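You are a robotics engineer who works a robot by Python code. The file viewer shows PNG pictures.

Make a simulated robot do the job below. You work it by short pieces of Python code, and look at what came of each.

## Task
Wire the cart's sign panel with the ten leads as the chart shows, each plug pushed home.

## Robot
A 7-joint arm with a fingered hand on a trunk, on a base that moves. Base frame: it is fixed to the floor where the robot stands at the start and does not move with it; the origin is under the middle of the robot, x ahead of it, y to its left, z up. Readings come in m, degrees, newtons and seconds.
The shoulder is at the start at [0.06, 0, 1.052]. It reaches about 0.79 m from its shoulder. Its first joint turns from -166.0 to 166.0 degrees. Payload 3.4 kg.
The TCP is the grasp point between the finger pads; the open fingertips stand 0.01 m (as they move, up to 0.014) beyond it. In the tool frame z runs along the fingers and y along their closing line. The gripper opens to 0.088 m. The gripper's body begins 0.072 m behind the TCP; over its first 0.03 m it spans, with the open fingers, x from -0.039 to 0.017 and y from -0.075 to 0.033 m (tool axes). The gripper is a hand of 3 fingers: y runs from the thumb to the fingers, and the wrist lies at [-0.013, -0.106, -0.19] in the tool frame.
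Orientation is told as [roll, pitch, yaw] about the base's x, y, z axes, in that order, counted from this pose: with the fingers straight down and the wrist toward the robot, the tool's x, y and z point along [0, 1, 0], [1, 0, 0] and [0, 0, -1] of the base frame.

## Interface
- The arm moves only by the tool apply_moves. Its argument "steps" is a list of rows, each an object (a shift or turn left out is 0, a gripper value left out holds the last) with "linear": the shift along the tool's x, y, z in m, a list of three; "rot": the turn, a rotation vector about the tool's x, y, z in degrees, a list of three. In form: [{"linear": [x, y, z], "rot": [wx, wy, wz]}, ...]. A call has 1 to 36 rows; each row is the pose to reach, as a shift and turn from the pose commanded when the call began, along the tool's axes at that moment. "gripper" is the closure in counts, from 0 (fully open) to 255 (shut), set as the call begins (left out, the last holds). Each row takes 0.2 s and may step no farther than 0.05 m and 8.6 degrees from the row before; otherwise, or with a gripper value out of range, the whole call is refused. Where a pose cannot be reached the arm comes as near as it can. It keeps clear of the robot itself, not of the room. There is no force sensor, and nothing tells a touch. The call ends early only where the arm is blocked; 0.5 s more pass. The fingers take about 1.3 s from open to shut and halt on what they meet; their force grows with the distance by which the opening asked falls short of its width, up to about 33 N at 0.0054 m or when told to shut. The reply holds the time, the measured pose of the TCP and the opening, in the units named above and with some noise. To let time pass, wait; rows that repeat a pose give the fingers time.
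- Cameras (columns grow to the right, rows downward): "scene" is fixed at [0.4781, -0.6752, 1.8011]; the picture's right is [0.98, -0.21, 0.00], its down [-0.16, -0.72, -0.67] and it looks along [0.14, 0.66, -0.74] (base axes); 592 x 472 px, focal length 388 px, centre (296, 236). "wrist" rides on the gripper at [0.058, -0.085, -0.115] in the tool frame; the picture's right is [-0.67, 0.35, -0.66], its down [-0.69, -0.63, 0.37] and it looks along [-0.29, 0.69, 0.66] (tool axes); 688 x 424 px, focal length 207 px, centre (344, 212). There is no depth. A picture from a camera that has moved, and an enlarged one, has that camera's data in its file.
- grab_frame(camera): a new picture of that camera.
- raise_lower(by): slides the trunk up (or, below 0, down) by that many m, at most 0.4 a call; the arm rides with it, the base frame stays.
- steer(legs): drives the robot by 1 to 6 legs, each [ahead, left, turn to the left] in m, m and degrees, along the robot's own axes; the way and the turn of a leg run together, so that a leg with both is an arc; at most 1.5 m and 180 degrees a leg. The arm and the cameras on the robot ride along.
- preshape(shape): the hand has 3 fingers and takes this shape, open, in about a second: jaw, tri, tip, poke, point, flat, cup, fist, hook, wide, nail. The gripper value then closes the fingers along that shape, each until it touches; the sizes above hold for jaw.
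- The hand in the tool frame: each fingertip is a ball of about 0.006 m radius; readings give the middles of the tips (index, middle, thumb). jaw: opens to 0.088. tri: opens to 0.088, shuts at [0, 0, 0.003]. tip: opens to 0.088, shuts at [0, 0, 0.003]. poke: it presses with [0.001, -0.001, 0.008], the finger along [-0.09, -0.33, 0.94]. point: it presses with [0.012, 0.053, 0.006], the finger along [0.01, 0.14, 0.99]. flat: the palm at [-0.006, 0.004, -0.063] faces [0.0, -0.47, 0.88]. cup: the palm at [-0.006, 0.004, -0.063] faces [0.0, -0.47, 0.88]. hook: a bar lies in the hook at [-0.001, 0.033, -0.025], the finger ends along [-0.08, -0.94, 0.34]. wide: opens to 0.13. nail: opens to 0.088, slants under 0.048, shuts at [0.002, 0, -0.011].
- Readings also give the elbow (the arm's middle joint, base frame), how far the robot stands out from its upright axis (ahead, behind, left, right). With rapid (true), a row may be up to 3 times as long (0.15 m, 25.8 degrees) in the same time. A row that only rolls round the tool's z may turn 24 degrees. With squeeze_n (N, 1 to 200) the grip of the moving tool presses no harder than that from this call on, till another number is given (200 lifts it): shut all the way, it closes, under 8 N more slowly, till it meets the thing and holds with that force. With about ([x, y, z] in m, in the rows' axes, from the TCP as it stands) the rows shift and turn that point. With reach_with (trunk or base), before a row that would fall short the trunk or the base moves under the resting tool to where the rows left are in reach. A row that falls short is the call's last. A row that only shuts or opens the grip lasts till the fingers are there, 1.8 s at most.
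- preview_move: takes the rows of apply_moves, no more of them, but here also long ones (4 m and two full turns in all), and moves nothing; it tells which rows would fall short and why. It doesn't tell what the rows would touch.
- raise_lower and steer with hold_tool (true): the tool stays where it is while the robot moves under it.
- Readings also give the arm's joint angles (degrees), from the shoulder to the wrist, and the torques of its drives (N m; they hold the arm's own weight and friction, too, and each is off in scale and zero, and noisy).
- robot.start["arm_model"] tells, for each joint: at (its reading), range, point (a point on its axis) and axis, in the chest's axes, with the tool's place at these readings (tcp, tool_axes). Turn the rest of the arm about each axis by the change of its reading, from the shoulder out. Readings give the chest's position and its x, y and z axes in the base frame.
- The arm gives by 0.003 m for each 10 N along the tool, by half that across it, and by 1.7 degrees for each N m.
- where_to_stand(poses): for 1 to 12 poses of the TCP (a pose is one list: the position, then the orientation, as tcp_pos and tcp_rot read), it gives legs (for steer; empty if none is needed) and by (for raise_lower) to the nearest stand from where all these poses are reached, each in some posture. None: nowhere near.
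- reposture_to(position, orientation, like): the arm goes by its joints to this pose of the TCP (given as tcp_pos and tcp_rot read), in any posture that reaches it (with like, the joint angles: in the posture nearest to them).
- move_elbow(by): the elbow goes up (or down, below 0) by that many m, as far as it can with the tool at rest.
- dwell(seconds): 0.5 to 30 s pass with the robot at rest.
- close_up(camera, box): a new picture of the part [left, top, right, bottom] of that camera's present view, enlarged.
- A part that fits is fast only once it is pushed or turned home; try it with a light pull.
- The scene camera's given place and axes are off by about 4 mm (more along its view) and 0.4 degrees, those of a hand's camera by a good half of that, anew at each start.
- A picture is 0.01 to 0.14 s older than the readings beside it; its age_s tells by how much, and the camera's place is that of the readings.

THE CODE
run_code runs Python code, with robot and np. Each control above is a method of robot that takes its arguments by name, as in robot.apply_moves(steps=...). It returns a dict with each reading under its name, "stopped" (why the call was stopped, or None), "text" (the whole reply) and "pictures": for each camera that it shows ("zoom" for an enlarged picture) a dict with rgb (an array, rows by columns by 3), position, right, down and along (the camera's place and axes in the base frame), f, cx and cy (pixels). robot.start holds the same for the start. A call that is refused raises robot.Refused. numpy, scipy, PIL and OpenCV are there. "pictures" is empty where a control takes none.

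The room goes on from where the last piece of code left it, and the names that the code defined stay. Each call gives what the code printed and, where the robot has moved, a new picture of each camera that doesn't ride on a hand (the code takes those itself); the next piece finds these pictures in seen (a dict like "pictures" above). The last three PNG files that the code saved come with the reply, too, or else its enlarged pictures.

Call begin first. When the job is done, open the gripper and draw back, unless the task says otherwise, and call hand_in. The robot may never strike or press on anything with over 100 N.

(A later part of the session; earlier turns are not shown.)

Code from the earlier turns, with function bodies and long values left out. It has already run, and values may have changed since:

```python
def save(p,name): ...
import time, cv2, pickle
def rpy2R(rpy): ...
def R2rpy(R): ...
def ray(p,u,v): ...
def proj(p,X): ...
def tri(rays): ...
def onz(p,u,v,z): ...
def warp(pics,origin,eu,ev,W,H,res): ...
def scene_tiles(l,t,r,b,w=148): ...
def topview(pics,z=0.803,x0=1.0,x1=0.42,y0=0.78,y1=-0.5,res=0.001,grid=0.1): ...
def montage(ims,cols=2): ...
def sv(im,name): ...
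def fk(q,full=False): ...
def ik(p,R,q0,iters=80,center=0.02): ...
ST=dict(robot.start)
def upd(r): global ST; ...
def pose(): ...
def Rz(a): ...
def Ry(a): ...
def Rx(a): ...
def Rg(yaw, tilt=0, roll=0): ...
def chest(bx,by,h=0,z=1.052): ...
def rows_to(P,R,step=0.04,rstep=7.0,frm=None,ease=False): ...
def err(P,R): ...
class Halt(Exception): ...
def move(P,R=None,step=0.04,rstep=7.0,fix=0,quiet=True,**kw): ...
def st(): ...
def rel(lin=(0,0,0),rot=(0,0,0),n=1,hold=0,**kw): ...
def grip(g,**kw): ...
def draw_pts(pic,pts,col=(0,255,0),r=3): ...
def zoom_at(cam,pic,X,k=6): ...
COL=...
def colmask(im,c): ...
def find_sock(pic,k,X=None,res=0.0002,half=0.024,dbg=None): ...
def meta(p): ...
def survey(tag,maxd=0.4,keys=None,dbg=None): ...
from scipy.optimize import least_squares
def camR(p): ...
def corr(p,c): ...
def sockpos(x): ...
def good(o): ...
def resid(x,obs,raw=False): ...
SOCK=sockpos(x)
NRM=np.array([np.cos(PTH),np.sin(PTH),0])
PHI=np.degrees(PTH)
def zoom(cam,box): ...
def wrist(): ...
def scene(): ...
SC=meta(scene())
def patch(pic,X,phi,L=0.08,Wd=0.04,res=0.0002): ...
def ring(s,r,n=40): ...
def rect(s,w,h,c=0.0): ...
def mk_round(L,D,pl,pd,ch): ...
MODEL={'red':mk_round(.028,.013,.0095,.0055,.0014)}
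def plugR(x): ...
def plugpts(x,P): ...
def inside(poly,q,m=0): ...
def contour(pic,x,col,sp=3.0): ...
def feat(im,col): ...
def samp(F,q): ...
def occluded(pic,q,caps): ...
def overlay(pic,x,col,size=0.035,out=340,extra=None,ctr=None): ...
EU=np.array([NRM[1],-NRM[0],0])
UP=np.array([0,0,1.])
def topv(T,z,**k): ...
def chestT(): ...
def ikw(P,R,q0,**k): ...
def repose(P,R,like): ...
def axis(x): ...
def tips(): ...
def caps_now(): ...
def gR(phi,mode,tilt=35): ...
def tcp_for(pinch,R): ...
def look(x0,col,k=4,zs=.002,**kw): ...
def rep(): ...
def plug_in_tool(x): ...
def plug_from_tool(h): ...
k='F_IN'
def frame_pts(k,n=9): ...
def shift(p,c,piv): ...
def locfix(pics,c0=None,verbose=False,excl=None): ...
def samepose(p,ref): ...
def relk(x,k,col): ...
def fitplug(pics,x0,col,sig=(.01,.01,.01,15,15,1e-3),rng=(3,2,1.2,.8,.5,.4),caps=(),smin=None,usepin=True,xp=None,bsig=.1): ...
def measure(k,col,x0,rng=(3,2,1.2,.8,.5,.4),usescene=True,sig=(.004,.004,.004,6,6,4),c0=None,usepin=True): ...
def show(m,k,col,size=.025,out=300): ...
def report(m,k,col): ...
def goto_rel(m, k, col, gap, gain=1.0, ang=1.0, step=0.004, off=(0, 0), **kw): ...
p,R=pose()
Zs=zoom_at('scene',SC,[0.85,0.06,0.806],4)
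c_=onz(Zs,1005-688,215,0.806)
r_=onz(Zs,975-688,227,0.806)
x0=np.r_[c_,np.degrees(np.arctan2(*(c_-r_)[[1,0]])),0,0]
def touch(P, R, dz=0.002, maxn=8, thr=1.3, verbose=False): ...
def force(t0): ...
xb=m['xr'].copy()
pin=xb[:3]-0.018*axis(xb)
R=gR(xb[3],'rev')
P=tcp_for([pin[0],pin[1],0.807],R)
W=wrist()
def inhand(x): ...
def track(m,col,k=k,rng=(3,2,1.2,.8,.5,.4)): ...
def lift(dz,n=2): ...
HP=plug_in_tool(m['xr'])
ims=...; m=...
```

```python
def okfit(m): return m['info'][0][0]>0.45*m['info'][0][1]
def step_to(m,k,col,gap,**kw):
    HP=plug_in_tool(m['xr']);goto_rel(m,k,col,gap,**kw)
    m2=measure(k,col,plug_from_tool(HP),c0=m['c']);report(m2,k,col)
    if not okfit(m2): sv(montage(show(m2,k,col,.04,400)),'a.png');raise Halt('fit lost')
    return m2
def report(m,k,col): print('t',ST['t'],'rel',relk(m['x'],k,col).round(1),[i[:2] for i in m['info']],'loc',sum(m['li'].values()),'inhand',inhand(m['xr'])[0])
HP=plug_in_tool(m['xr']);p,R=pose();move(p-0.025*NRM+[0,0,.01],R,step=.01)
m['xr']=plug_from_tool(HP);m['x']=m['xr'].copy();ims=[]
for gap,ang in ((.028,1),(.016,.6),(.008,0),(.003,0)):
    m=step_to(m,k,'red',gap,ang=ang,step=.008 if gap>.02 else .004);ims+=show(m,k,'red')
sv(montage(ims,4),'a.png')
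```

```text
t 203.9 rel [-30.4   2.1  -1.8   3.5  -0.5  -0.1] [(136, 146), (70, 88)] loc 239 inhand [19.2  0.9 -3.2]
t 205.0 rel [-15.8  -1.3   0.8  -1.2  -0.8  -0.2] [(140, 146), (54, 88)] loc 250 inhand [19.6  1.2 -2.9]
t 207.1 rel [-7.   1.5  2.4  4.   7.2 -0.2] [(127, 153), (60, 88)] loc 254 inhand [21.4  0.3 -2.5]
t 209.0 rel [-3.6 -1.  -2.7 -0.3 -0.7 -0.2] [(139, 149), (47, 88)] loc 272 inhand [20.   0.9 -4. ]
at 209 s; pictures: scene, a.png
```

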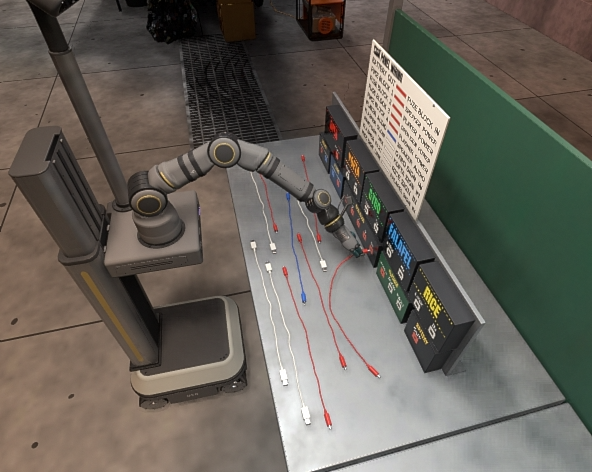

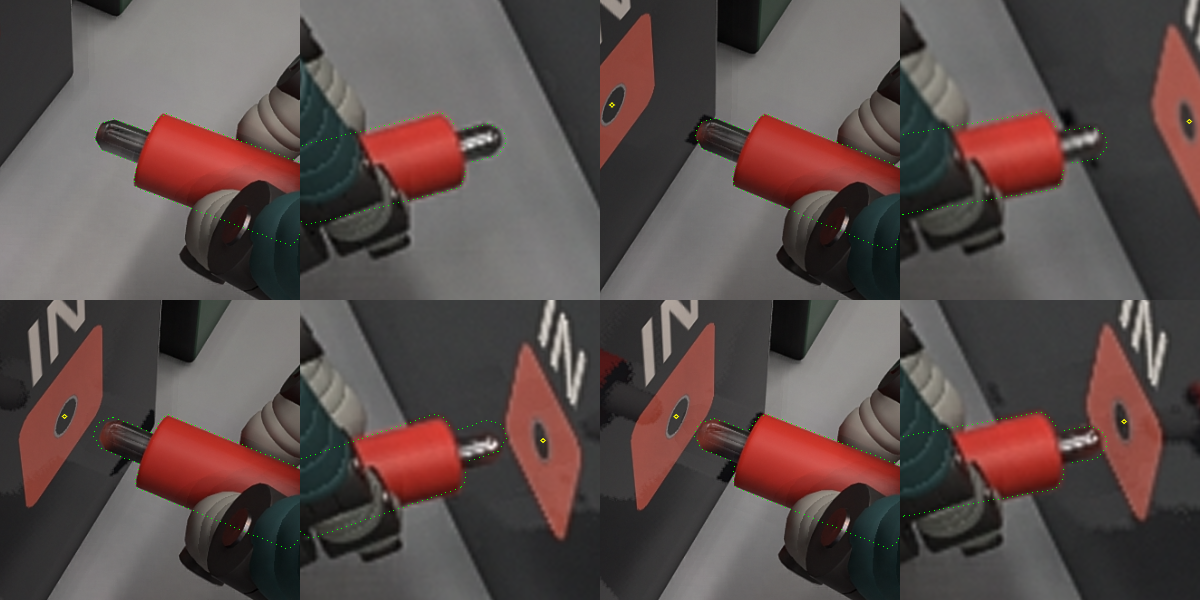

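```python
def feat(im,col):
    im=im.astype(np.float32);r,g,b=im[...,0],im[...,1],im[...,2]
    F=np.maximum(r-np.maximum(g,b),0) if col=='red' else np.maximum(b-np.maximum(r,g),0)
    return F/max(np.percentile(F,99.7),20)*1.3
def refit(m,col,x0=None,**kw):
    a=dict(sig=(.002,.002,.002,1,1,1e-3),rng=(2,1.2,.8,.5,.4),caps=caps_now(),smin=[-.024,-.012],usepin=False);a.update(kw)
    return fitplug([m['Zw'],m['Zs']],m['x'] if x0 is None else x0,col,**a)
for sg in (.3,1,6):
    x,info,sd=refit(m,'red',sig=(.002,.002,.002,sg,sg,1e-3));print(relk(x,k,'red').round(2),info,sd)
for i in range(3):
    m=measure(k,'red',m['xr'],c0=m['c'],usepin=False,sig=(.002,.002,.002,1,1,1),rng=(2,1.2,.8,.5,.4));report(m,k,'red');print(m['c']*1000)
sv(montage(show(m,k,'red',.02,400)),'a.png')
```

```text
[-3.79 -0.96 -2.69 -0.46 -0.58 -0.21] [(96, 100, -0.11), (46, 56, -0.22)] [0.0001 0.0001 0.0001 0.2479 0.2739 0.001 ]
[-3.78 -0.95 -2.56 -0.37 -0.08 -0.21] [(96, 100, -0.09), (46, 57, -0.23)] [0.0001 0.0001 0.0001 0.55   0.7264 0.001 ]
[-3.68 -0.62 -2.07  0.94  1.86 -0.21] [(96, 98, -0.09), (53, 56, -0.25)] [0.0001 0.0001 0.0002 0.8846 1.2359 0.001 ]
t 209.0 rel [-3.8 -1.  -2.6 -0.4 -0.1 -0.2] [(97, 101), (45, 56)] loc 274 inhand [19.8  1.  -4. ]
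[-0.8248  0.9486 -0.604   1.5053 -2.0811  3.7097]
t 209.0 rel [-3.8 -0.9 -2.5 -0.2  0.2 -0.2] [(98, 101), (46, 56)] loc 275 inhand [19.8  0.9 -4. ]
[-0.8433  0.9638 -0.5949  1.5983 -2.1754  3.7601]
t 209.0 rel [-3.7 -0.9 -2.4 -0.   0.5 -0.2] [(98, 100), (46, 56)] loc 273 inhand [19.8  0.9 -3.9]
[-0.8243  0.9533 -0.6059  1.5036 -2.1261  3.6868]
at 209 s; pictures: a.png
```

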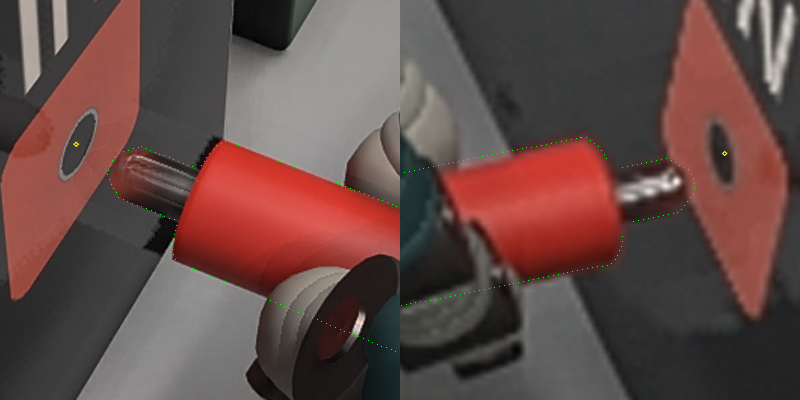

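```python
def locscene(Z):
    # 2D picture shift that lays the socket frames on their outlines
    G={cl:cv2.GaussianBlur(colmask(Z['rgb'],cl),(0,0),.6) for cl in('red','blue','white')};h,w=Z['rgb'].shape[:2];sh=np.zeros(2);cnt=0
    for Rr in (3,2):
        N=[];E=[]
        for kk in SOCK:
            P,T=frame_pts(kk,12);q=proj(Z,P)+sh;ok=(q[:,0]>6)&(q[:,0]<w-6)&(q[:,1]>6)&(q[:,1]<h-6)
            if ok.mean()<1: continue
            tg=proj(Z,P+np.cross(T,NRM)*1e-4)+sh-q;tg/=np.linalg.norm(tg,axis=1)[:,None];n=np.c_[tg[:,1],-tg[:,0]];n*=np.sign((n*(proj(Z,P+T*1e-4)+sh-q)).sum(1))[:,None]
            s=np.arange(-Rr,Rr+.01,.25);Q=q[:,None]+n[:,None]*s[None,:,None];F=G[COL[kk]]
            g=samp(F,Q-n[:,None]*.8)-samp(F,Q+n[:,None]*.8);b=g.argmax(1);gm=g.max(1);wn=np.maximum(g-.5*gm[:,None],0);sb=(wn*s).sum(1)/(wn.sum(1)+1e-9)
            ok=(gm>10)&(b>0)&(b<len(s)-1)
            if ok.mean()<.85: continue
            N.append(n[ok]);E.append(sb[ok])
        if not N: break
        N=np.vstack(N);E=np.concatenate(E);cnt=len(E)
        sh=sh+least_squares(lambda y:np.r_[N@y[:2]+y[2]-E,y*.5],np.zeros(3),loss='soft_l1',f_scale=.4).x[:2]
    return dict(Z,cx=Z['cx']+sh[0],cy=Z['cy']+sh[1]),sh,cnt
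for d in ([0,0,0],[0,.01,0],[0.01,0,0.01],[0,-.02,0],[0,.3,0],[0,-.3,0]):
    Z=zoom_at('scene',SC,SOCK[k]+d,6);print(Z['f'],Z['cx'],Z['cy'],locscene(Z)[1:])
def measure(k,col,x0,rng=(3,2,1.2,.8,.5,.4),usescene=True,sig=(.004,.004,.004,6,6,4),c0=None,usepin=True):
    W=wrist();Zw=samepose(zoom_at('wrist',W,x0[:3]+0.004*axis(x0),5),W);pics=[W,Zw]
    u,v=proj(Zw,SOCK[k])
    if not(60<u<628 and 60<v<364): pics.append(samepose(zoom_at('wrist',W,SOCK[k],3),W))
    c,piv,li=locfix(pics,c0);Zc=shift(Zw,c,piv);Zs,ssh,_=locscene(zoom_at('scene',SC,x0[:3]+.02*NRM,6))
    x0=x0.copy();x0[:3]=shift(dict(W,position=x0[:3]),c,piv)['position']
    sig=list(sig)
    if col!='white': sig[5]=1e-3;x0[5]=0
    x,info,sd=fitplug([Zc,Zs] if usescene else [Zc],x0,col,sig=sig,rng=rng,caps=caps_now(),smin=[-.024,-.012] if usescene else [-.024],usepin=usepin)
    xr=x.copy();xr[:3]=x[:3]-(shift(dict(W,position=x[:3]),c,piv)['position']-x[:3])
    return dict(x=x,xr=xr,info=info,sd=sd,c=c,li=li,Zw=Zc,Zs=Zs,W=W)
NEAR=dict(usepin=False,sig=(.0015,.0015,.0015,.7,.7,.7),rng=(2,1.2,.8,.5,.4))
def step_to(m,k,col,gap,near=True,**kw):
    HP=plug_in_tool(m['xr']);goto_rel(m,k,col,gap,**kw)
    m2=measure(k,col,plug_from_tool(HP),c0=m['c'],**(NEAR if near else {}));report(m2,k,col)
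    if not okfit(m2): sv(montage(show(m2,k,col,.04,400)),'a.png');raise Halt('fit lost')
    return m2
m=measure(k,'red',m['xr'],c0=m['c'],**NEAR);report(m,k,'red');ims=show(m,k,'red',.02)
for gap in (.0025,.001):
    m=step_to(m,k,'red',gap,ang=0);ims+=show(m,k,'red',.02)
sv(montage(ims,4),'a.png')
```

```text
2321.2 -152.1 155.3 (array([-0.0792,  0.1726]), 336)
2346.9 -151.0 169.6 (array([-0.1056, -0.0168]), 336)
2323.2 -173.4 170.2 (array([-0.0997,  0.1368]), 336)
2323.2 -167.4 128.4 (array([-0.117 ,  0.0948]), 336)
2321.2 9.2 513.8 (array([-0.1374, -0.1049]), 432)
2321.2 -376.2 -334.6 (array([-0.1072,  0.0715]), 192)
t 209.0 rel [-3.7 -0.8 -2.3  0.1  0.6 -0. ] [(98, 100), (47, 56)] loc 275 inhand [19.8  0.9 -3.9]
t 209.5 rel [-2.4  0.5  0.4  0.4  0.8 -0. ] [(94, 96), (48, 56)] loc 254 inhand [19.4  0.3 -3.4]
t 210.6 rel [-1.7 -0.1  0.4  0.5  1.  -0. ] [(96, 100), (50, 56)] loc 246 inhand [20.9  1.8 -2.5]
at 211 s; pictures: scene, a.png
```

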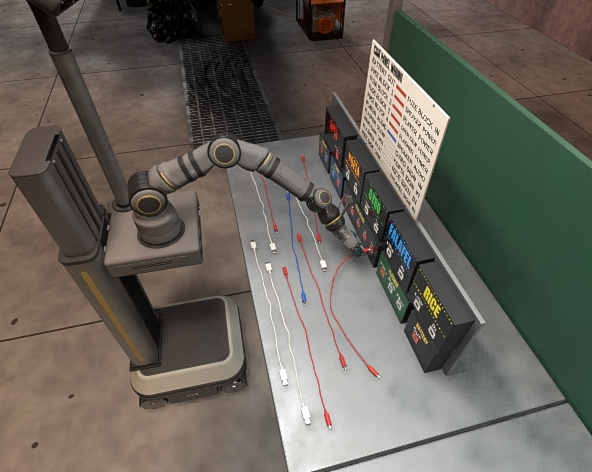

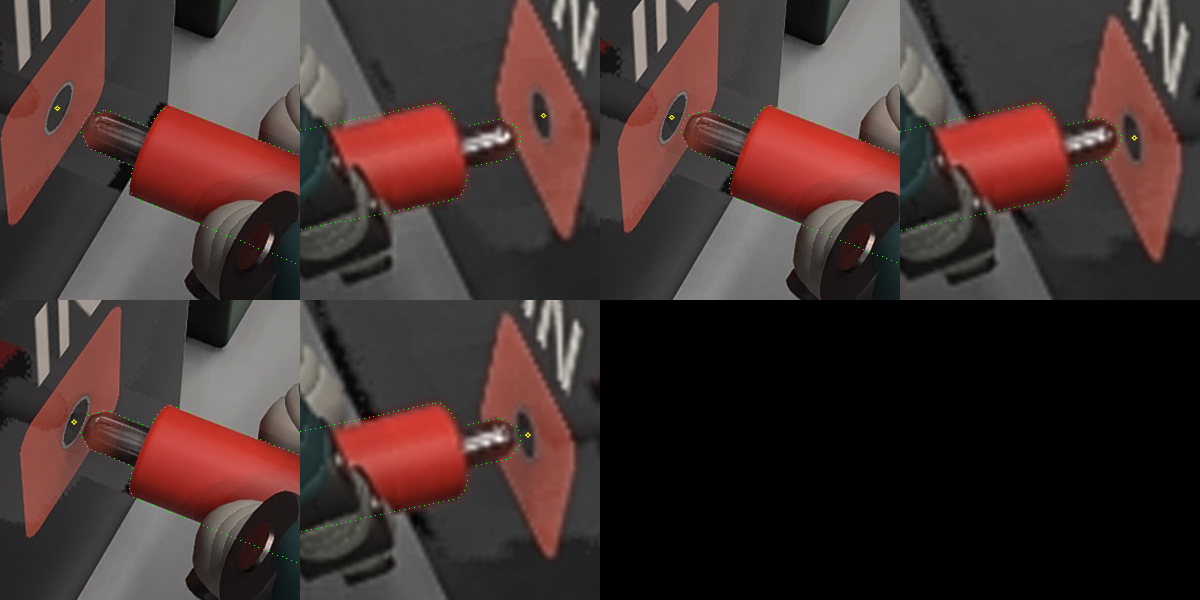

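```python
def push(m,k,col,d,lat=(0,0),n=None,**kw):
    HP=plug_in_tool(m['xr']);v=d*NRM-lat[0]*EU+lat[1]*UP
    rel(pose()[1].T@v,n=n or max(1,int(abs(d)/.002)),hold=1,**kw)
    x0=plug_from_tool(HP)
    m2=measure(k,col,x0,c0=m['c'],usepin=False,sig=(.003,.002,.002,3,3,2),rng=(3,2,1.2,.8,.5,.4));report(m2,k,col);print('   F',force(TQ0).round(1),ST['gripper_width'])
    return m2
TQ0=np.array(ST['joint torques']);ims=[]
for d in (.004,.003):
    m=push(m,k,'red',d);ims+=show(m,k,'red',.02)
sv(montage(ims,4),'a.png')
```

```text
t 211.2 rel [1.2 0.2 0.5 3.2 2.  0. ] [(95, 96), (50, 56)] loc 264 inhand [19.3  0.9 -3.4]
   F [-1.5 -0.7 -0.1] 0.0062
t 212.3 rel [2.6 0.1 0.4 4.7 3.8 0. ] [(96, 96), (49, 56)] loc 258 inhand [18.4  0.5 -2.8]
   F [-2.9 -1.3 -1.1] 0.004
at 212 s; pictures: scene, a.png
```

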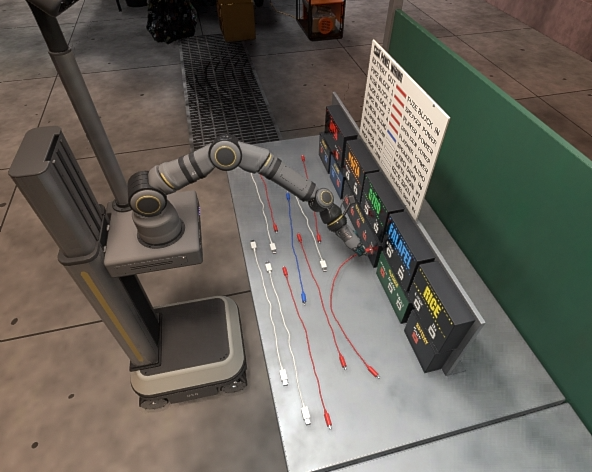

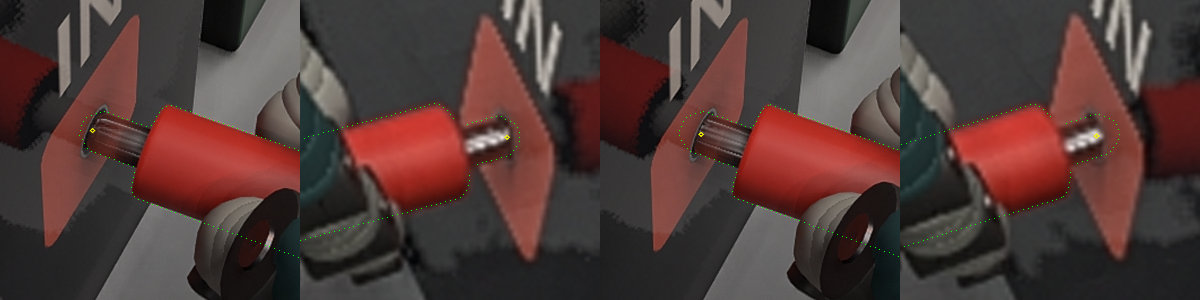

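```python
def straighten(m,k,col,g=1.0):
    x=m['x'];pp=x[:3]-0.019*axis(x)-SOCK[k]
    return (g*(pp@EU),-g*pp[2])
ims=[]
for d in (.002,.003):
    lat=straighten(m,k,'red',.9);print(np.array(lat)*1000)
    m=push(m,k,'red',d,lat);ims+=show(m,k,'red',.02)
sv(montage(ims,4),'a.png')
```

```text
[1.9948 1.3265]
t 213.1 rel [3.7 0.4 0.9 3.2 1.7 0. ] [(97, 97), (47, 55)] loc 249 inhand [19.1  0.2 -3.5]
   F [-3.7 -2.3 -1.7] 0.0048
[ 1.1003 -0.0164]
t 214.2 rel [4.  0.1 0.7 1.  3.7 0. ] [(87, 88), (33, 54)] loc 231 inhand [16.2 -1.9 -3.7]
   F [-5.5 -1.8 -0.5] 0.0048
at 215 s; pictures: scene, a.png
```

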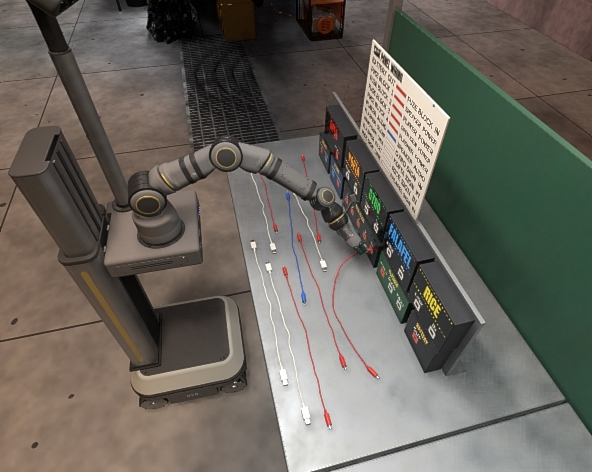

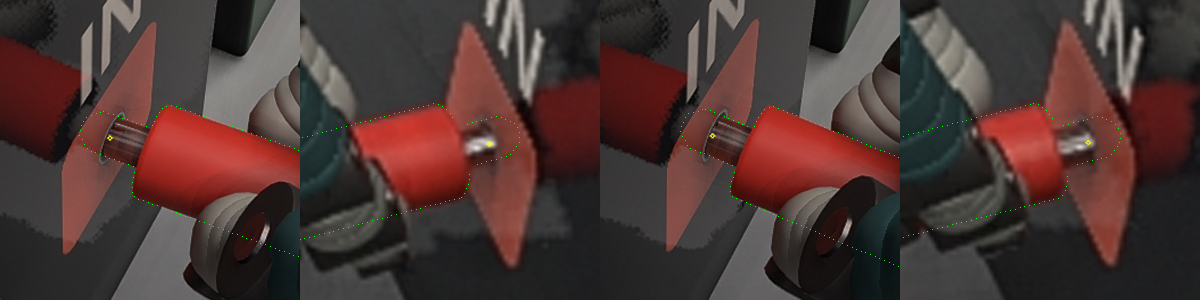

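```python
ims=[]
m=push(m,k,'red',.0,gripper=255,squeeze_n=18,n=1);ims+=show(m,k,'red',.02)
m=push(m,k,'red',.005,(0,.0005),n=2);ims+=show(m,k,'red',.02)
sv(montage(ims,4),'a.png')
```

```text
t 215.8 rel [ 8.6 -1.8  3.5  1.5  5.1 -0. ] [(12, 66), (19, 55)] loc 247 inhand [19.1 -2.8 -6.9]
   F [-1.7 -1.9  5.2] 0.0029
t 216.6 rel [12.2 -1.9  3.8  2.1  5.5 -0. ] [(16, 62), (16, 56)] loc 235 inhand [17.6 -3.3 -4. ]
   F [-5.  -2.1  4.8] 0.0017
at 217 s; pictures: scene, a.png
```

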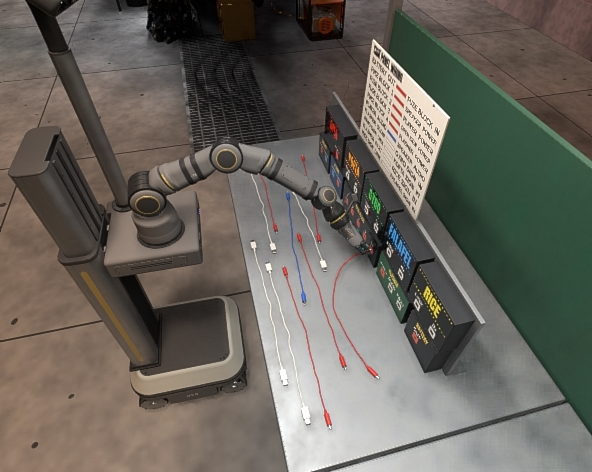

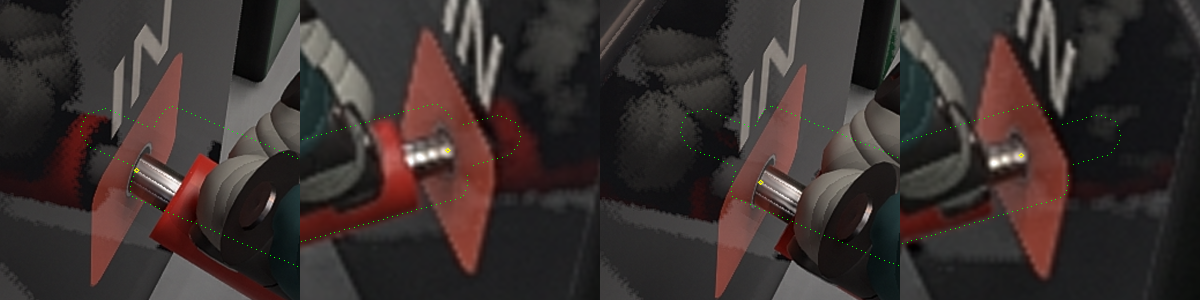

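```python
x0=np.r_[SOCK[k]-.008*NRM-[0,0,.002],PHI,12,0]
m=measure(k,'red',x0,c0=m['c'],usepin=True,sig=(.003,.002,.002,8,8,2),rng=(3,2,1.2,.8,.5,.4));report(m,k,'red');print(ST['fingertips'])
sv(montage(show(m,k,'red',.04,500)),'a.png')
```

```text
t 216.6 rel [ 3.4  0.4 -0.6 -1.2  9.9 -0. ] [(17, 42), (36, 91)] loc 232 inhand [ 8.9  0.4 -9.1]
[[0.0018, 0.0048, 0.0031], [-0.0073, -0.003, -0.0423], [0.0014, -0.0048, 0.0007]]
at 217 s; pictures: a.png
```

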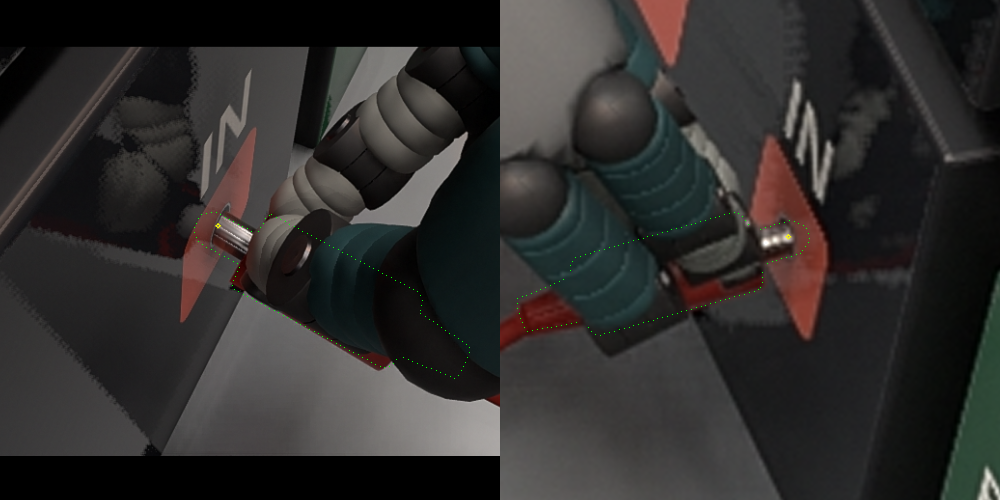

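```python
grip(180,squeeze_n=5)
x0=m['xr'].copy()
rel(pose()[1].T@(-0.012*NRM),n=3)
m=measure(k,'red',x0,c0=m['c'],usepin=False,sig=(.003,.002,.002,8,8,2),rng=(3,2,1.2,.8,.5,.4));report(m,k,'red');print(ST['fingertips'])
sv(montage(show(m,k,'red',.04,400)),'a.png')
```

```text
t 218.9 rel [ 3.2  0.1  0.7 -1.7  9.2  0. ] [(105, 109), (51, 57)] loc 241 inhand [18.3 -2.  -5.3]
[[0.0, 0.0196, 0.0021], [-0.0069, -0.0029, -0.0404], [0.0007, -0.0195, 0.0031]]
at 219 s; pictures: scene, a.png
```

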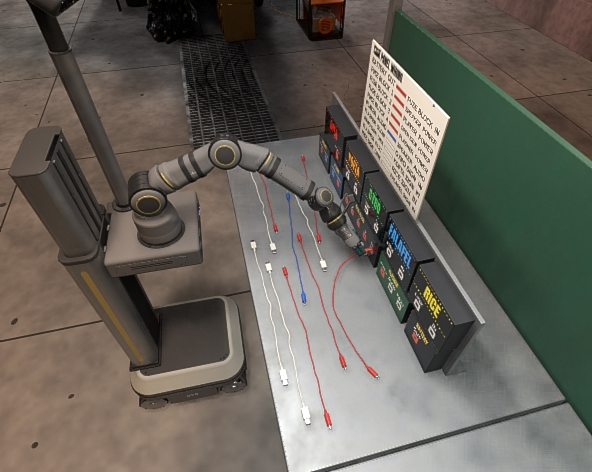

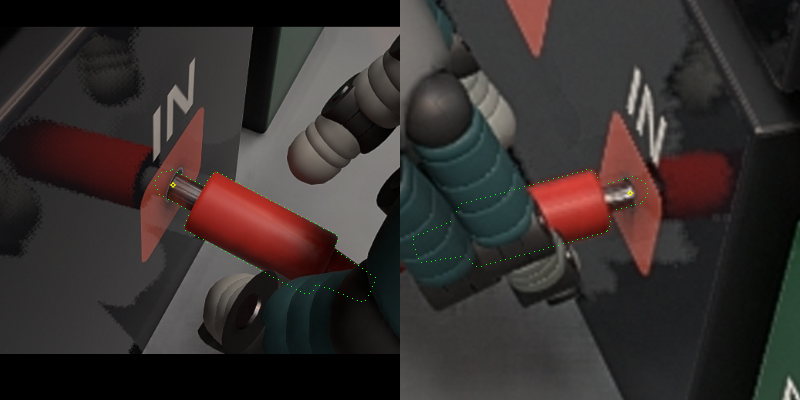

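```python
def pinch_pt():
    p,R=pose();return p+R@np.array([0,0,.003])
def regrasp(m,k,col,s=-.021,dz=-.0005):
    for i in range(2):
        xr=m['xr'];d=xr[:3]+s*axis(xr)+dz*UP-pinch_pt()
        if i and np.linalg.norm(d)<.001: break
        rel(pose()[1].T@d,n=max(1,int(np.linalg.norm(d)/.004)))
        m=measure(k,col,xr,c0=m['c'],usepin=False,sig=(.002,.002,.002,2,2,2),rng=(2,1.2,.8,.5,.4));report(m,k,col)
    return m
m=regrasp(m,k,'red');ims=show(m,k,'red')
m=push(m,k,'red',0,gripper=255,squeeze_n=6,n=1);ims+=show(m,k,'red')
m=push(m,k,'red',0.001,straighten(m,k,'red'));ims+=show(m,k,'red')
sv(montage(ims,4),'a.png')
```

```text
t 219.6 rel [ 3.2  0.2  0.6 -1.5  9.1  0. ] [(129, 138), (54, 54)] loc 261 inhand [21.   0.4  3.8]
t 221.1 rel [ 3.2  0.2  0.6  1.2  7.1 -0. ] [(106, 107), (56, 56)] loc 263 inhand [21.  -0.9  4.4]
   F [ 0.5  0.  -0.4] 0.0056
t 222.2 rel [ 3.2  0.3  0.7  2.   3.1 -0. ] [(104, 104), (56, 56)] loc 266 inhand [20.8  0.5  3.2]
   F [-0.8 -1.7 -2.3] 0.0057
at 222 s; pictures: scene, a.png
```

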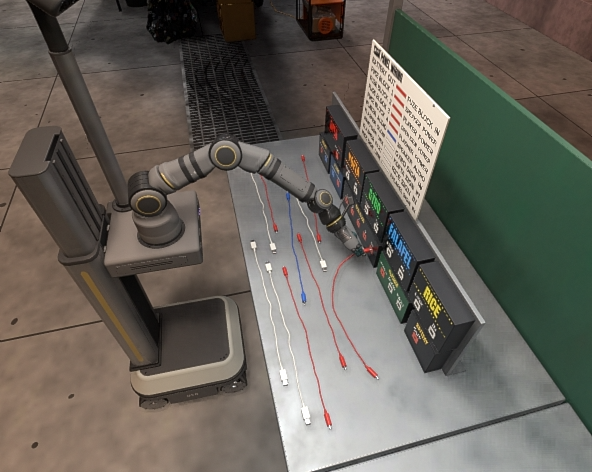

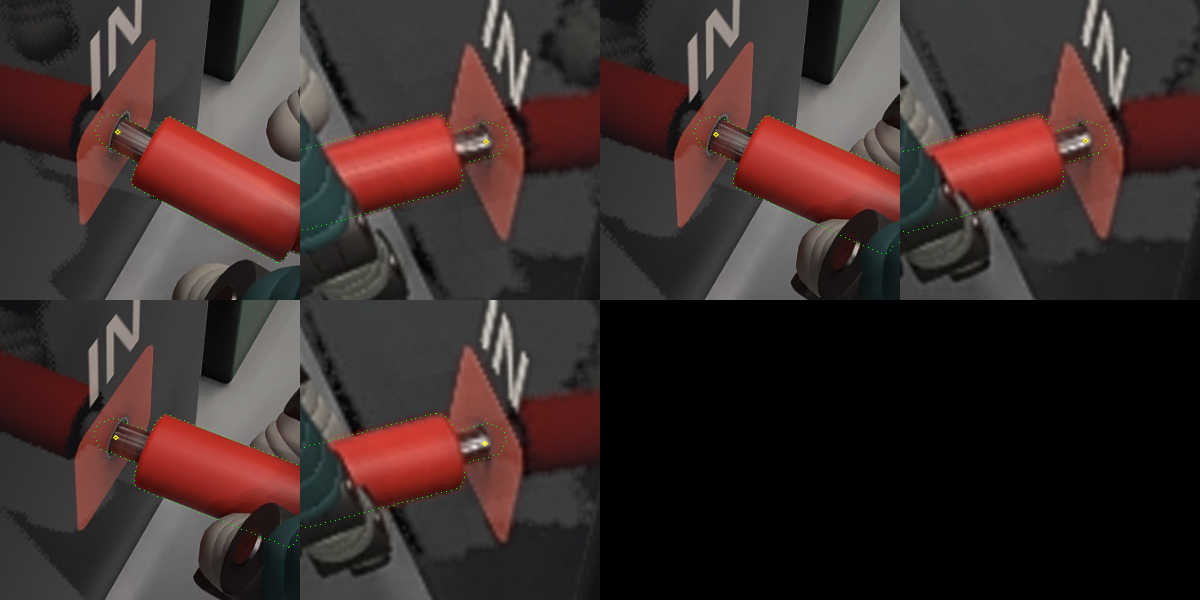

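```python
m=push(m,k,'red',0.002,straighten(m,k,'red',.8),gripper=255,squeeze_n=15,n=2);ims=show(m,k,'red')
m=push(m,k,'red',0.004,straighten(m,k,'red',.6));ims+=show(m,k,'red')
sv(montage(ims,4),'a.png')
```

```text
t 223.0 rel [  2.8   0.9   0.8   4.5 -16.    0. ] [(107, 107), (47, 54)] loc 256 inhand [20.3 -1.2  4.9]
   F [-3.  -0.6 -2.5] 0.0062
t 223.9 rel [  2.5   0.2   0.    1.9 -18.7   0. ] [(110, 110), (53, 54)] loc 254 inhand [18.8 -1.4  8.7]
   F [-5.9 -2.2 -0.3] 0.0054
at 224 s; pictures: scene, a.png
```

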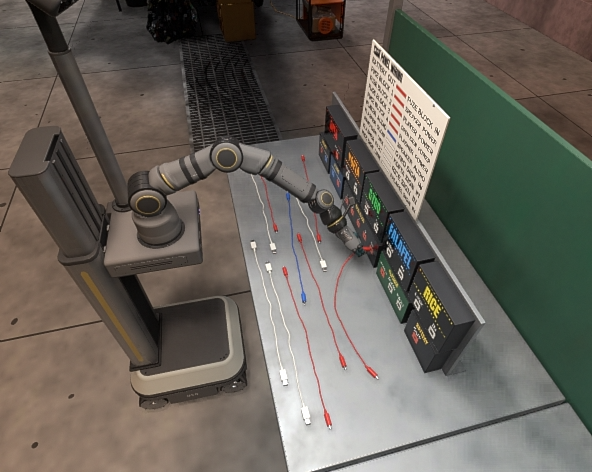

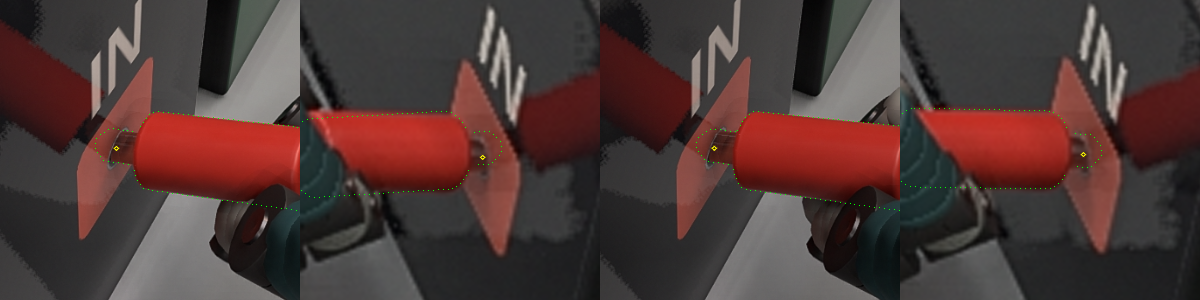

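```python
x0=m['xr'].copy()
rel(pose()[1].T@(-0.003*NRM-0.006*UP),n=3,gripper=255,squeeze_n=3)
x0[4]=-8;x0[2]-=.001
m=measure(k,'red',x0,c0=m['c'],usepin=False,sig=(.003,.002,.002,8,10,2),rng=(4,3,2,1.2,.8,.5,.4));report(m,k,'red');ims=show(m,k,'red',.035)
grip(190);x0=m['xr'].copy();x0[4]=4;x0[2]=SOCK[k][2]
m=measure(k,'red',x0,c0=m['c'],usepin=False,sig=(.003,.002,.002,8,10,2),rng=(4,3,2,1.2,.8,.5,.4));report(m,k,'red');ims+=show(m,k,'red',.035)
sv(montage(ims,4),'a.png')
```

```text
t 225.1 rel [ 2.8  0.1  0.5 -2.1 -5.  -0. ] [(105, 105), (56, 56)] loc 256 inhand [16.1  1.  13.6]
t 226.2 rel [ 2.   0.   0.4  4.4 14.4  0. ] [(136, 136), (56, 56)] loc 254 inhand [15.8 -4.6 10.2]
at 226 s; pictures: scene, a.png
```

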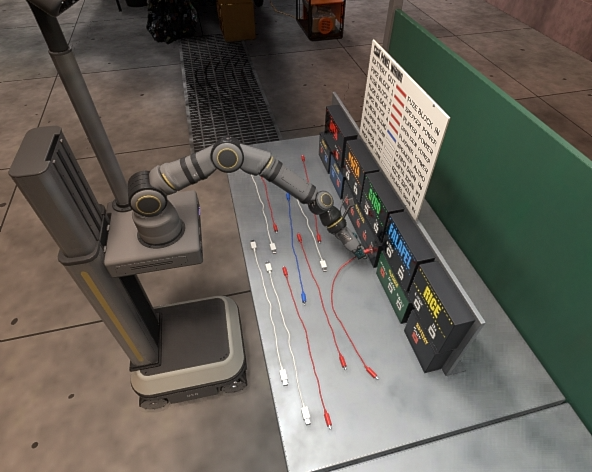

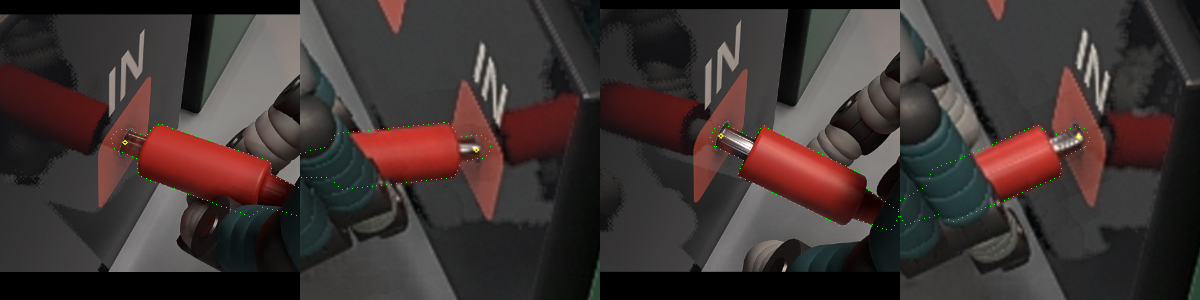

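```python
m=regrasp(m,k,'red',s=-.0345,dz=0);ims=show(m,k,'red',.04)
m=push(m,k,'red',0,gripper=240,squeeze_n=4,n=1);ims+=show(m,k,'red',.04);print(ST['fingertips'])
sv(montage(ims,4),'a.png')
```

```text
t 227.3 rel [ 2.   0.1  0.6  5.  15.2  0. ] [(136, 136), (55, 55)] loc 238 inhand [35.3  2.   7.9]
t 227.9 rel [ 2.   0.2  0.7  5.2 15.4  0. ] [(136, 136), (55, 55)] loc 237 inhand [30.6 -0.1 11.2]
t 229.4 rel [ 1.9  0.2  0.9  3.2 14.4  0. ] [(136, 136), (56, 56)] loc 234 inhand [30.6  1.2 11.7]
   F [ 0.3 -0.7 -0.6] 0.0068
[[0.0014, 0.007, 0.0027], [-0.008, -0.0033, -0.0434], [-0.0007, -0.0088, 0.0025]]
at 229 s; pictures: scene, a.png
```

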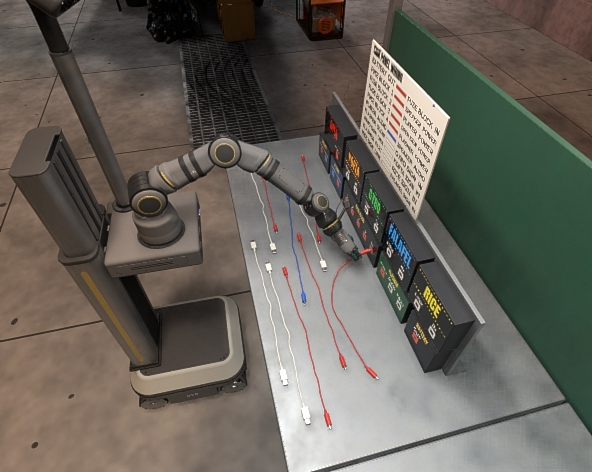

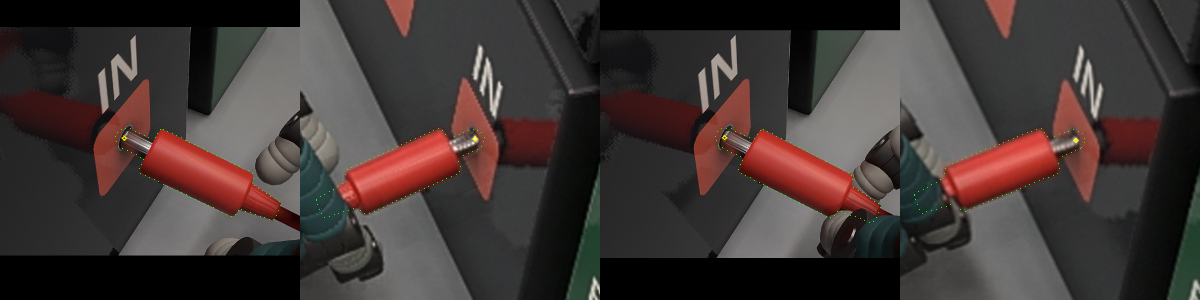

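```python
def push(m,k,col,d,lat=(0,0),n=None,x0=None,**kw):
    v=d*NRM-lat[0]*EU+lat[1]*UP
    rel(pose()[1].T@v,n=n or max(1,int(np.linalg.norm(v)/.002)),hold=1,**kw)
    # the tip stays in the hole: try several depths and slants
    x=m['x'];pl=MODEL[col]['pl'];r0=relk(x,k,col);best=None
    x0=x.copy();x0[3]-=np.degrees(lat[0]/.035);x0[4]-=np.degrees(lat[1]/.035)
    dep=min(r0[0]/1000+max(d,-.002)*.5,pl);x0[:3]=SOCK[k]+(dep-pl)*axis(x0);x0[:3]-=m['x'][:3]-m['xr'][:3]
    m2=measure(k,col,x0,c0=m['c'],usepin=False,sig=(.003,.0015,.0015,6,6,2),rng=(4,3,2,1.2,.8,.5,.4));report(m2,k,col);print('   F',force(TQ0).round(1),ST['gripper_width'])
    return m2
def straighten(m,k,col,g=1.0,s=-.019):
    x=m['x'];pp=x[:3]+s*axis(x)-SOCK[k]
    return (g*(pp@EU),-g*pp[2])
ims=[]
for i in range(2):
    m=push(m,k,'red',0.001,straighten(m,k,'red',.6 if i==0 else .9,-.032));ims+=show(m,k,'red',.04)
sv(montage(ims,4),'a.png')
```

```text
t 230.6 rel [ 2.4  0.2  0.7  2.   5.4 -0. ] [(137, 138), (54, 54)] loc 244 inhand [33.5  0.3  6.2]
   F [-3.  -0.8 -1.2] 0.0043
t 231.6 rel [ 3.   0.2  0.6  0.9  0.4 -0. ] [(133, 134), (57, 57)] loc 217 inhand [31.4 -0.9  4.3]
   F [-3.2 -1.6 -1.5] 0.0062
at 232 s; pictures: scene, a.png
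```

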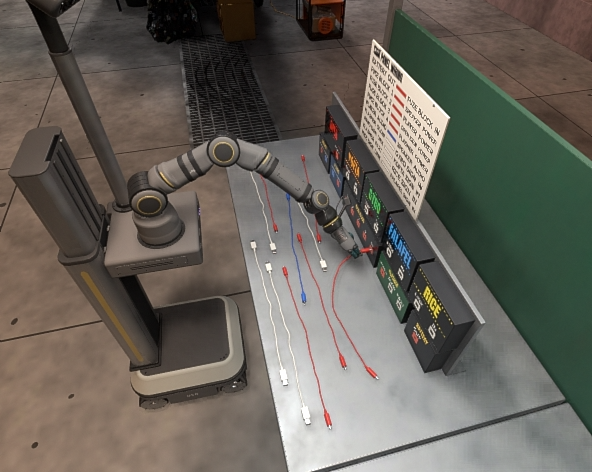

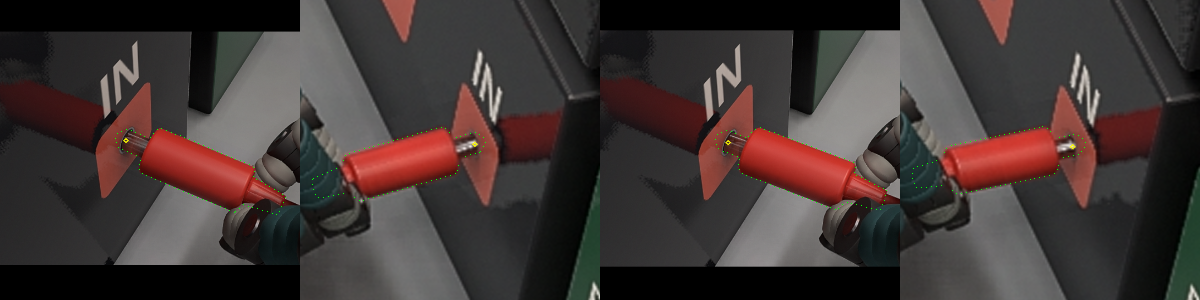

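```python
ims=[]
for i in range(4):
    m=push(m,k,'red',0.003,straighten(m,k,'red',.6,-.032));ims+=show(m,k,'red',.04)
    r_=relk(m['x'],k,'red')
    if abs(r_[3])>7 or abs(r_[4])>7 or r_[0]>9: break
sv(montage(ims,4),'a.png')
```

```text
t 232.6 rel [ 4.   0.1  0.6  0.8  0.2 -0. ] [(134, 136), (57, 57)] loc 245 inhand [31.3  0.2  2.9]
   F [-5.9 -1.  -1.1] 0.0065
t 233.7 rel [ 4.6  0.1  0.4 -0.9 -6.  -0. ] [(120, 120), (54, 55)] loc 253 inhand [25.6 -1.5  6.5]
   F [-1.7 -0.3 -1.7] 0.005
t 234.9 rel [ 4.6  0.1  0.3 -1.  -5.6 -0. ] [(113, 115), (55, 55)] loc 243 inhand [23.4  0.3  7.6]
   F [-0.3 -0.6 -0.6] 0.0037
t 235.9 rel [ 4.5  0.1  0.5 -0.7 -3.3 -0. ] [(108, 109), (57, 57)] loc 253 inhand [20.5  0.4 10.1]
   F [-0.5 -0.7 -0.5] 0.0015
at 236 s; pictures: scene, a.png
```

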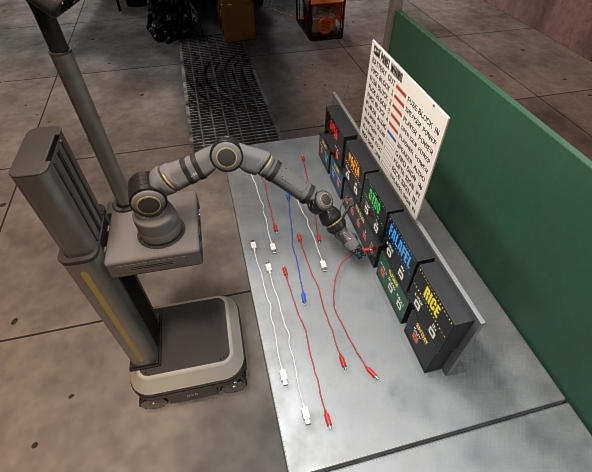

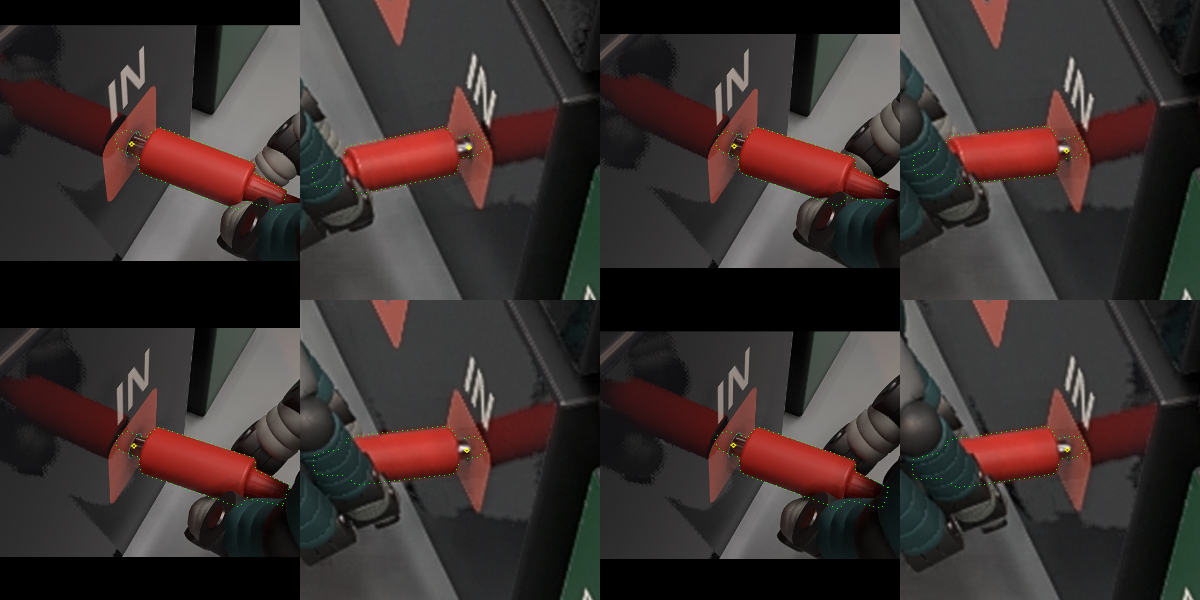

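```python
def remeas(m,k,col): 
    m=measure(k,col,m['xr'],c0=m['c'],usepin=False,sig=(.002,.002,.002,5,5,2),rng=(3,2,1.2,.8,.5,.4));report(m,k,col);return m
def place_tips(m,k,col,s,dz=0,tol=.0008,n=4,level=False):
    for i in range(n):
        xr=m['xr'];a=axis(xr) if not level else NRM;d=xr[:3]+s*a+dz*UP-pinch_pt()
        if abs(d[2])<tol and abs(d@EU)<tol*1.5 and abs(d@NRM)<.002: break
        if np.linalg.norm(d)<.004: d*=.7
        rel(pose()[1].T@d,n=max(1,int(np.linalg.norm(d)/.004)));m=remeas(m,k,col)
    return m
grip(190);m=remeas(m,k,'red')
m=place_tips(m,k,'red',-.036,dz=.001);ims=show(m,k,'red',.04)
grip(236,squeeze_n=4);m=remeas(m,k,'red');print(ST['fingertips']);ims+=show(m,k,'red',.04)
TQ0=np.array(ST['joint torques'])
for i in range(2):
    m=push(m,k,'red',0.003,straighten(m,k,'red',.7,-.032));ims+=show(m,k,'red',.04)
sv(montage(ims,4),'a.png')
```

```text
t 236.9 rel [ 4.4  0.2  0.5  0.8 -0.7 -0. ] [(137, 138), (56, 56)] loc 254 inhand [20.3 -0.5  9.9]
t 238.2 rel [ 4.4  0.2  0.5  0.9 -0.5 -0. ] [(137, 138), (57, 57)] loc 231 inhand [35.3  0.9 -1. ]
t 239.6 rel [ 4.4  0.2  0.5  1.2 -0.5 -0. ] [(137, 139), (57, 57)] loc 229 inhand [35.4  0.6 -0.7]
[[0.0014, 0.0089, 0.003], [-0.0066, -0.0027, -0.0402], [-0.0002, -0.01, 0.0023]]
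t 240.4 rel [ 4.4  0.2  0.5  2.1  0.3 -0. ] [(136, 138), (57, 57)] loc 234 inhand [33.5  0.5 -1.9]
   F [-2.9  0.   0.3] 0.009
t 240.9 rel [ 4.4  0.2  0.5  2.2  0.7 -0. ] [(135, 136), (57, 57)] loc 229 inhand [33.4 -1.6 -3.5]
   F [-5.7 -0.6  0.9] 0.0091
at 241 s; pictures: scene, a.png
```

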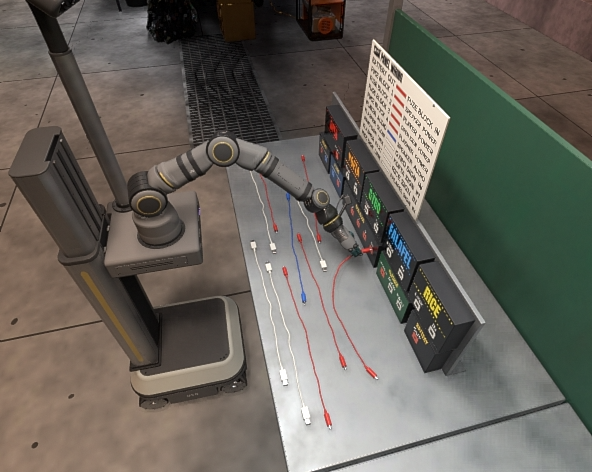

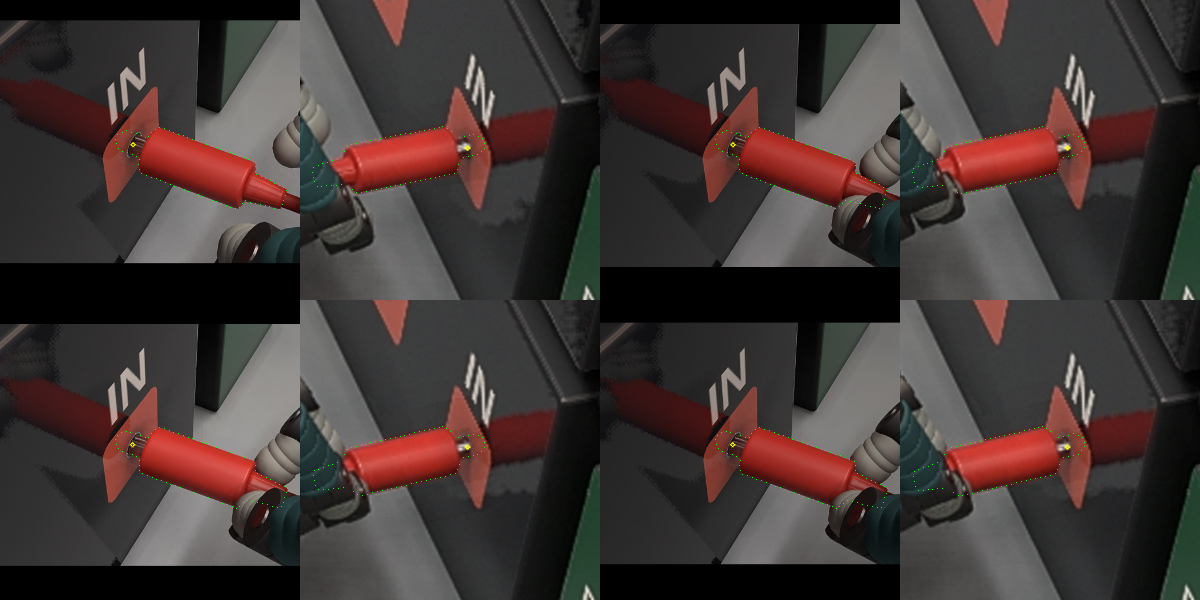

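```python
ims=[]
for i in range(4):
    m=push(m,k,'red',0.003,(0,0));ims+=show(m,k,'red',.04);print(ST['tcp_pos'],ST['fingertips'][::2],m['c']*1000)
    r_=relk(m['x'],k,'red')
    if abs(r_[3])>5 or abs(r_[4])>4 or r_[0]>9 or inhand(m['xr'])[0][0]<27: break
sv(montage(ims,4),'a.png')
```

```text
t 241.5 rel [ 4.7  0.2  0.6  4.6  1.8 -0. ] [(137, 138), (56, 56)] loc 238 inhand [34.5 -0.7 -1.8]
   F [-10.5  -1.1   0.7] 0.0093
[0.8526, 0.0657, 0.8527] [[0.0009, 0.0094, 0.0029], [-0.0024, -0.0074, 0.0023]] [-2.7762  0.5551 -0.7217  1.8413 -1.7076  3.7073]
t 242.3 rel [ 5.   0.4  0.5  5.5  1.9 -0. ] [(137, 138), (55, 56)] loc 236 inhand [31.7 -1.3 -0.6]
   F [-14.5  -1.8   0.4] 0.0094
[0.8542, 0.0669, 0.852] [[0.0009, 0.0094, 0.0029], [-0.002, -0.0068, 0.0008]] [-1.3121 -0.0368 -1.4072  1.069  -2.8327  2.571 ]
at 242 s; pictures: scene, a.png
```

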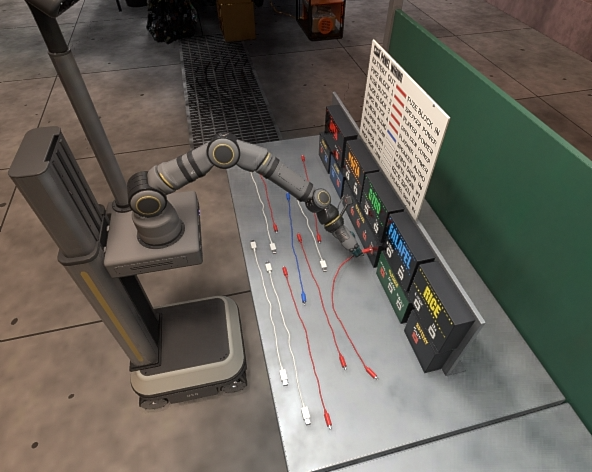

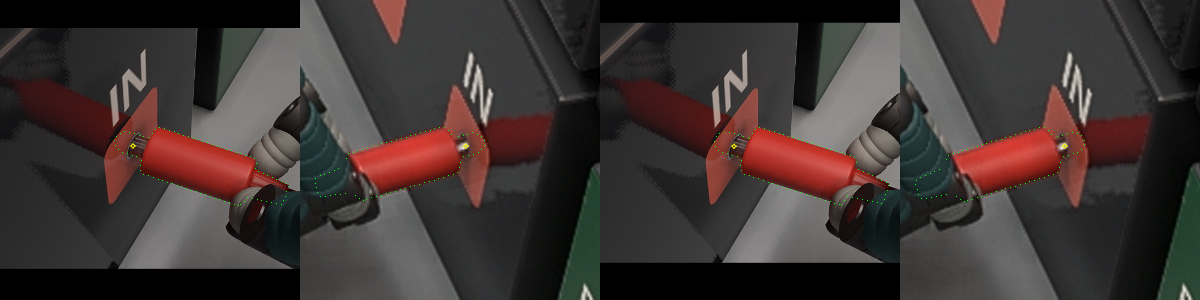

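```python
ims=[]
for i in range(4):
    m=push(m,k,'red',0.0 if i==0 else .002,straighten(m,k,'red',1.0,-.032));ims+=show(m,k,'red',.04);print(ST['tcp_pos'],ST['fingertips'][::2])
    r_=relk(m['x'],k,'red')
    if abs(r_[3])>7 or abs(r_[4])>5 or r_[0]>9 or inhand(m['xr'])[0][0]<27 or force(TQ0)[0]<-28: break
sv(montage(ims,4),'a.png')
```

```text
t 242.9 rel [ 8.2  0.   0.3 -1.  -1.  -0. ] [(135, 135), (54, 57)] loc 248 inhand [33.8 -1.2 -1.2]
   F [-9.5 -2.  -0. ] 0.0103
[0.8567, 0.0713, 0.8532] [[0.0009, 0.0094, 0.0029], [-0.0009, -0.0083, 0.0011]]
t 243.5 rel [13.5 -0.1  0.4 -1.1  0.4 -0. ] [(113, 139), (32, 56)] loc 247 inhand [36.7 -2.2 -2.1]
   F [-10.8  -1.5   0.9] 0.01
[0.8588, 0.0715, 0.8528] [[0.0009, 0.0094, 0.0029], [0.0003, -0.0085, 0.0005]]
at 243 s; pictures: scene, a.png
```

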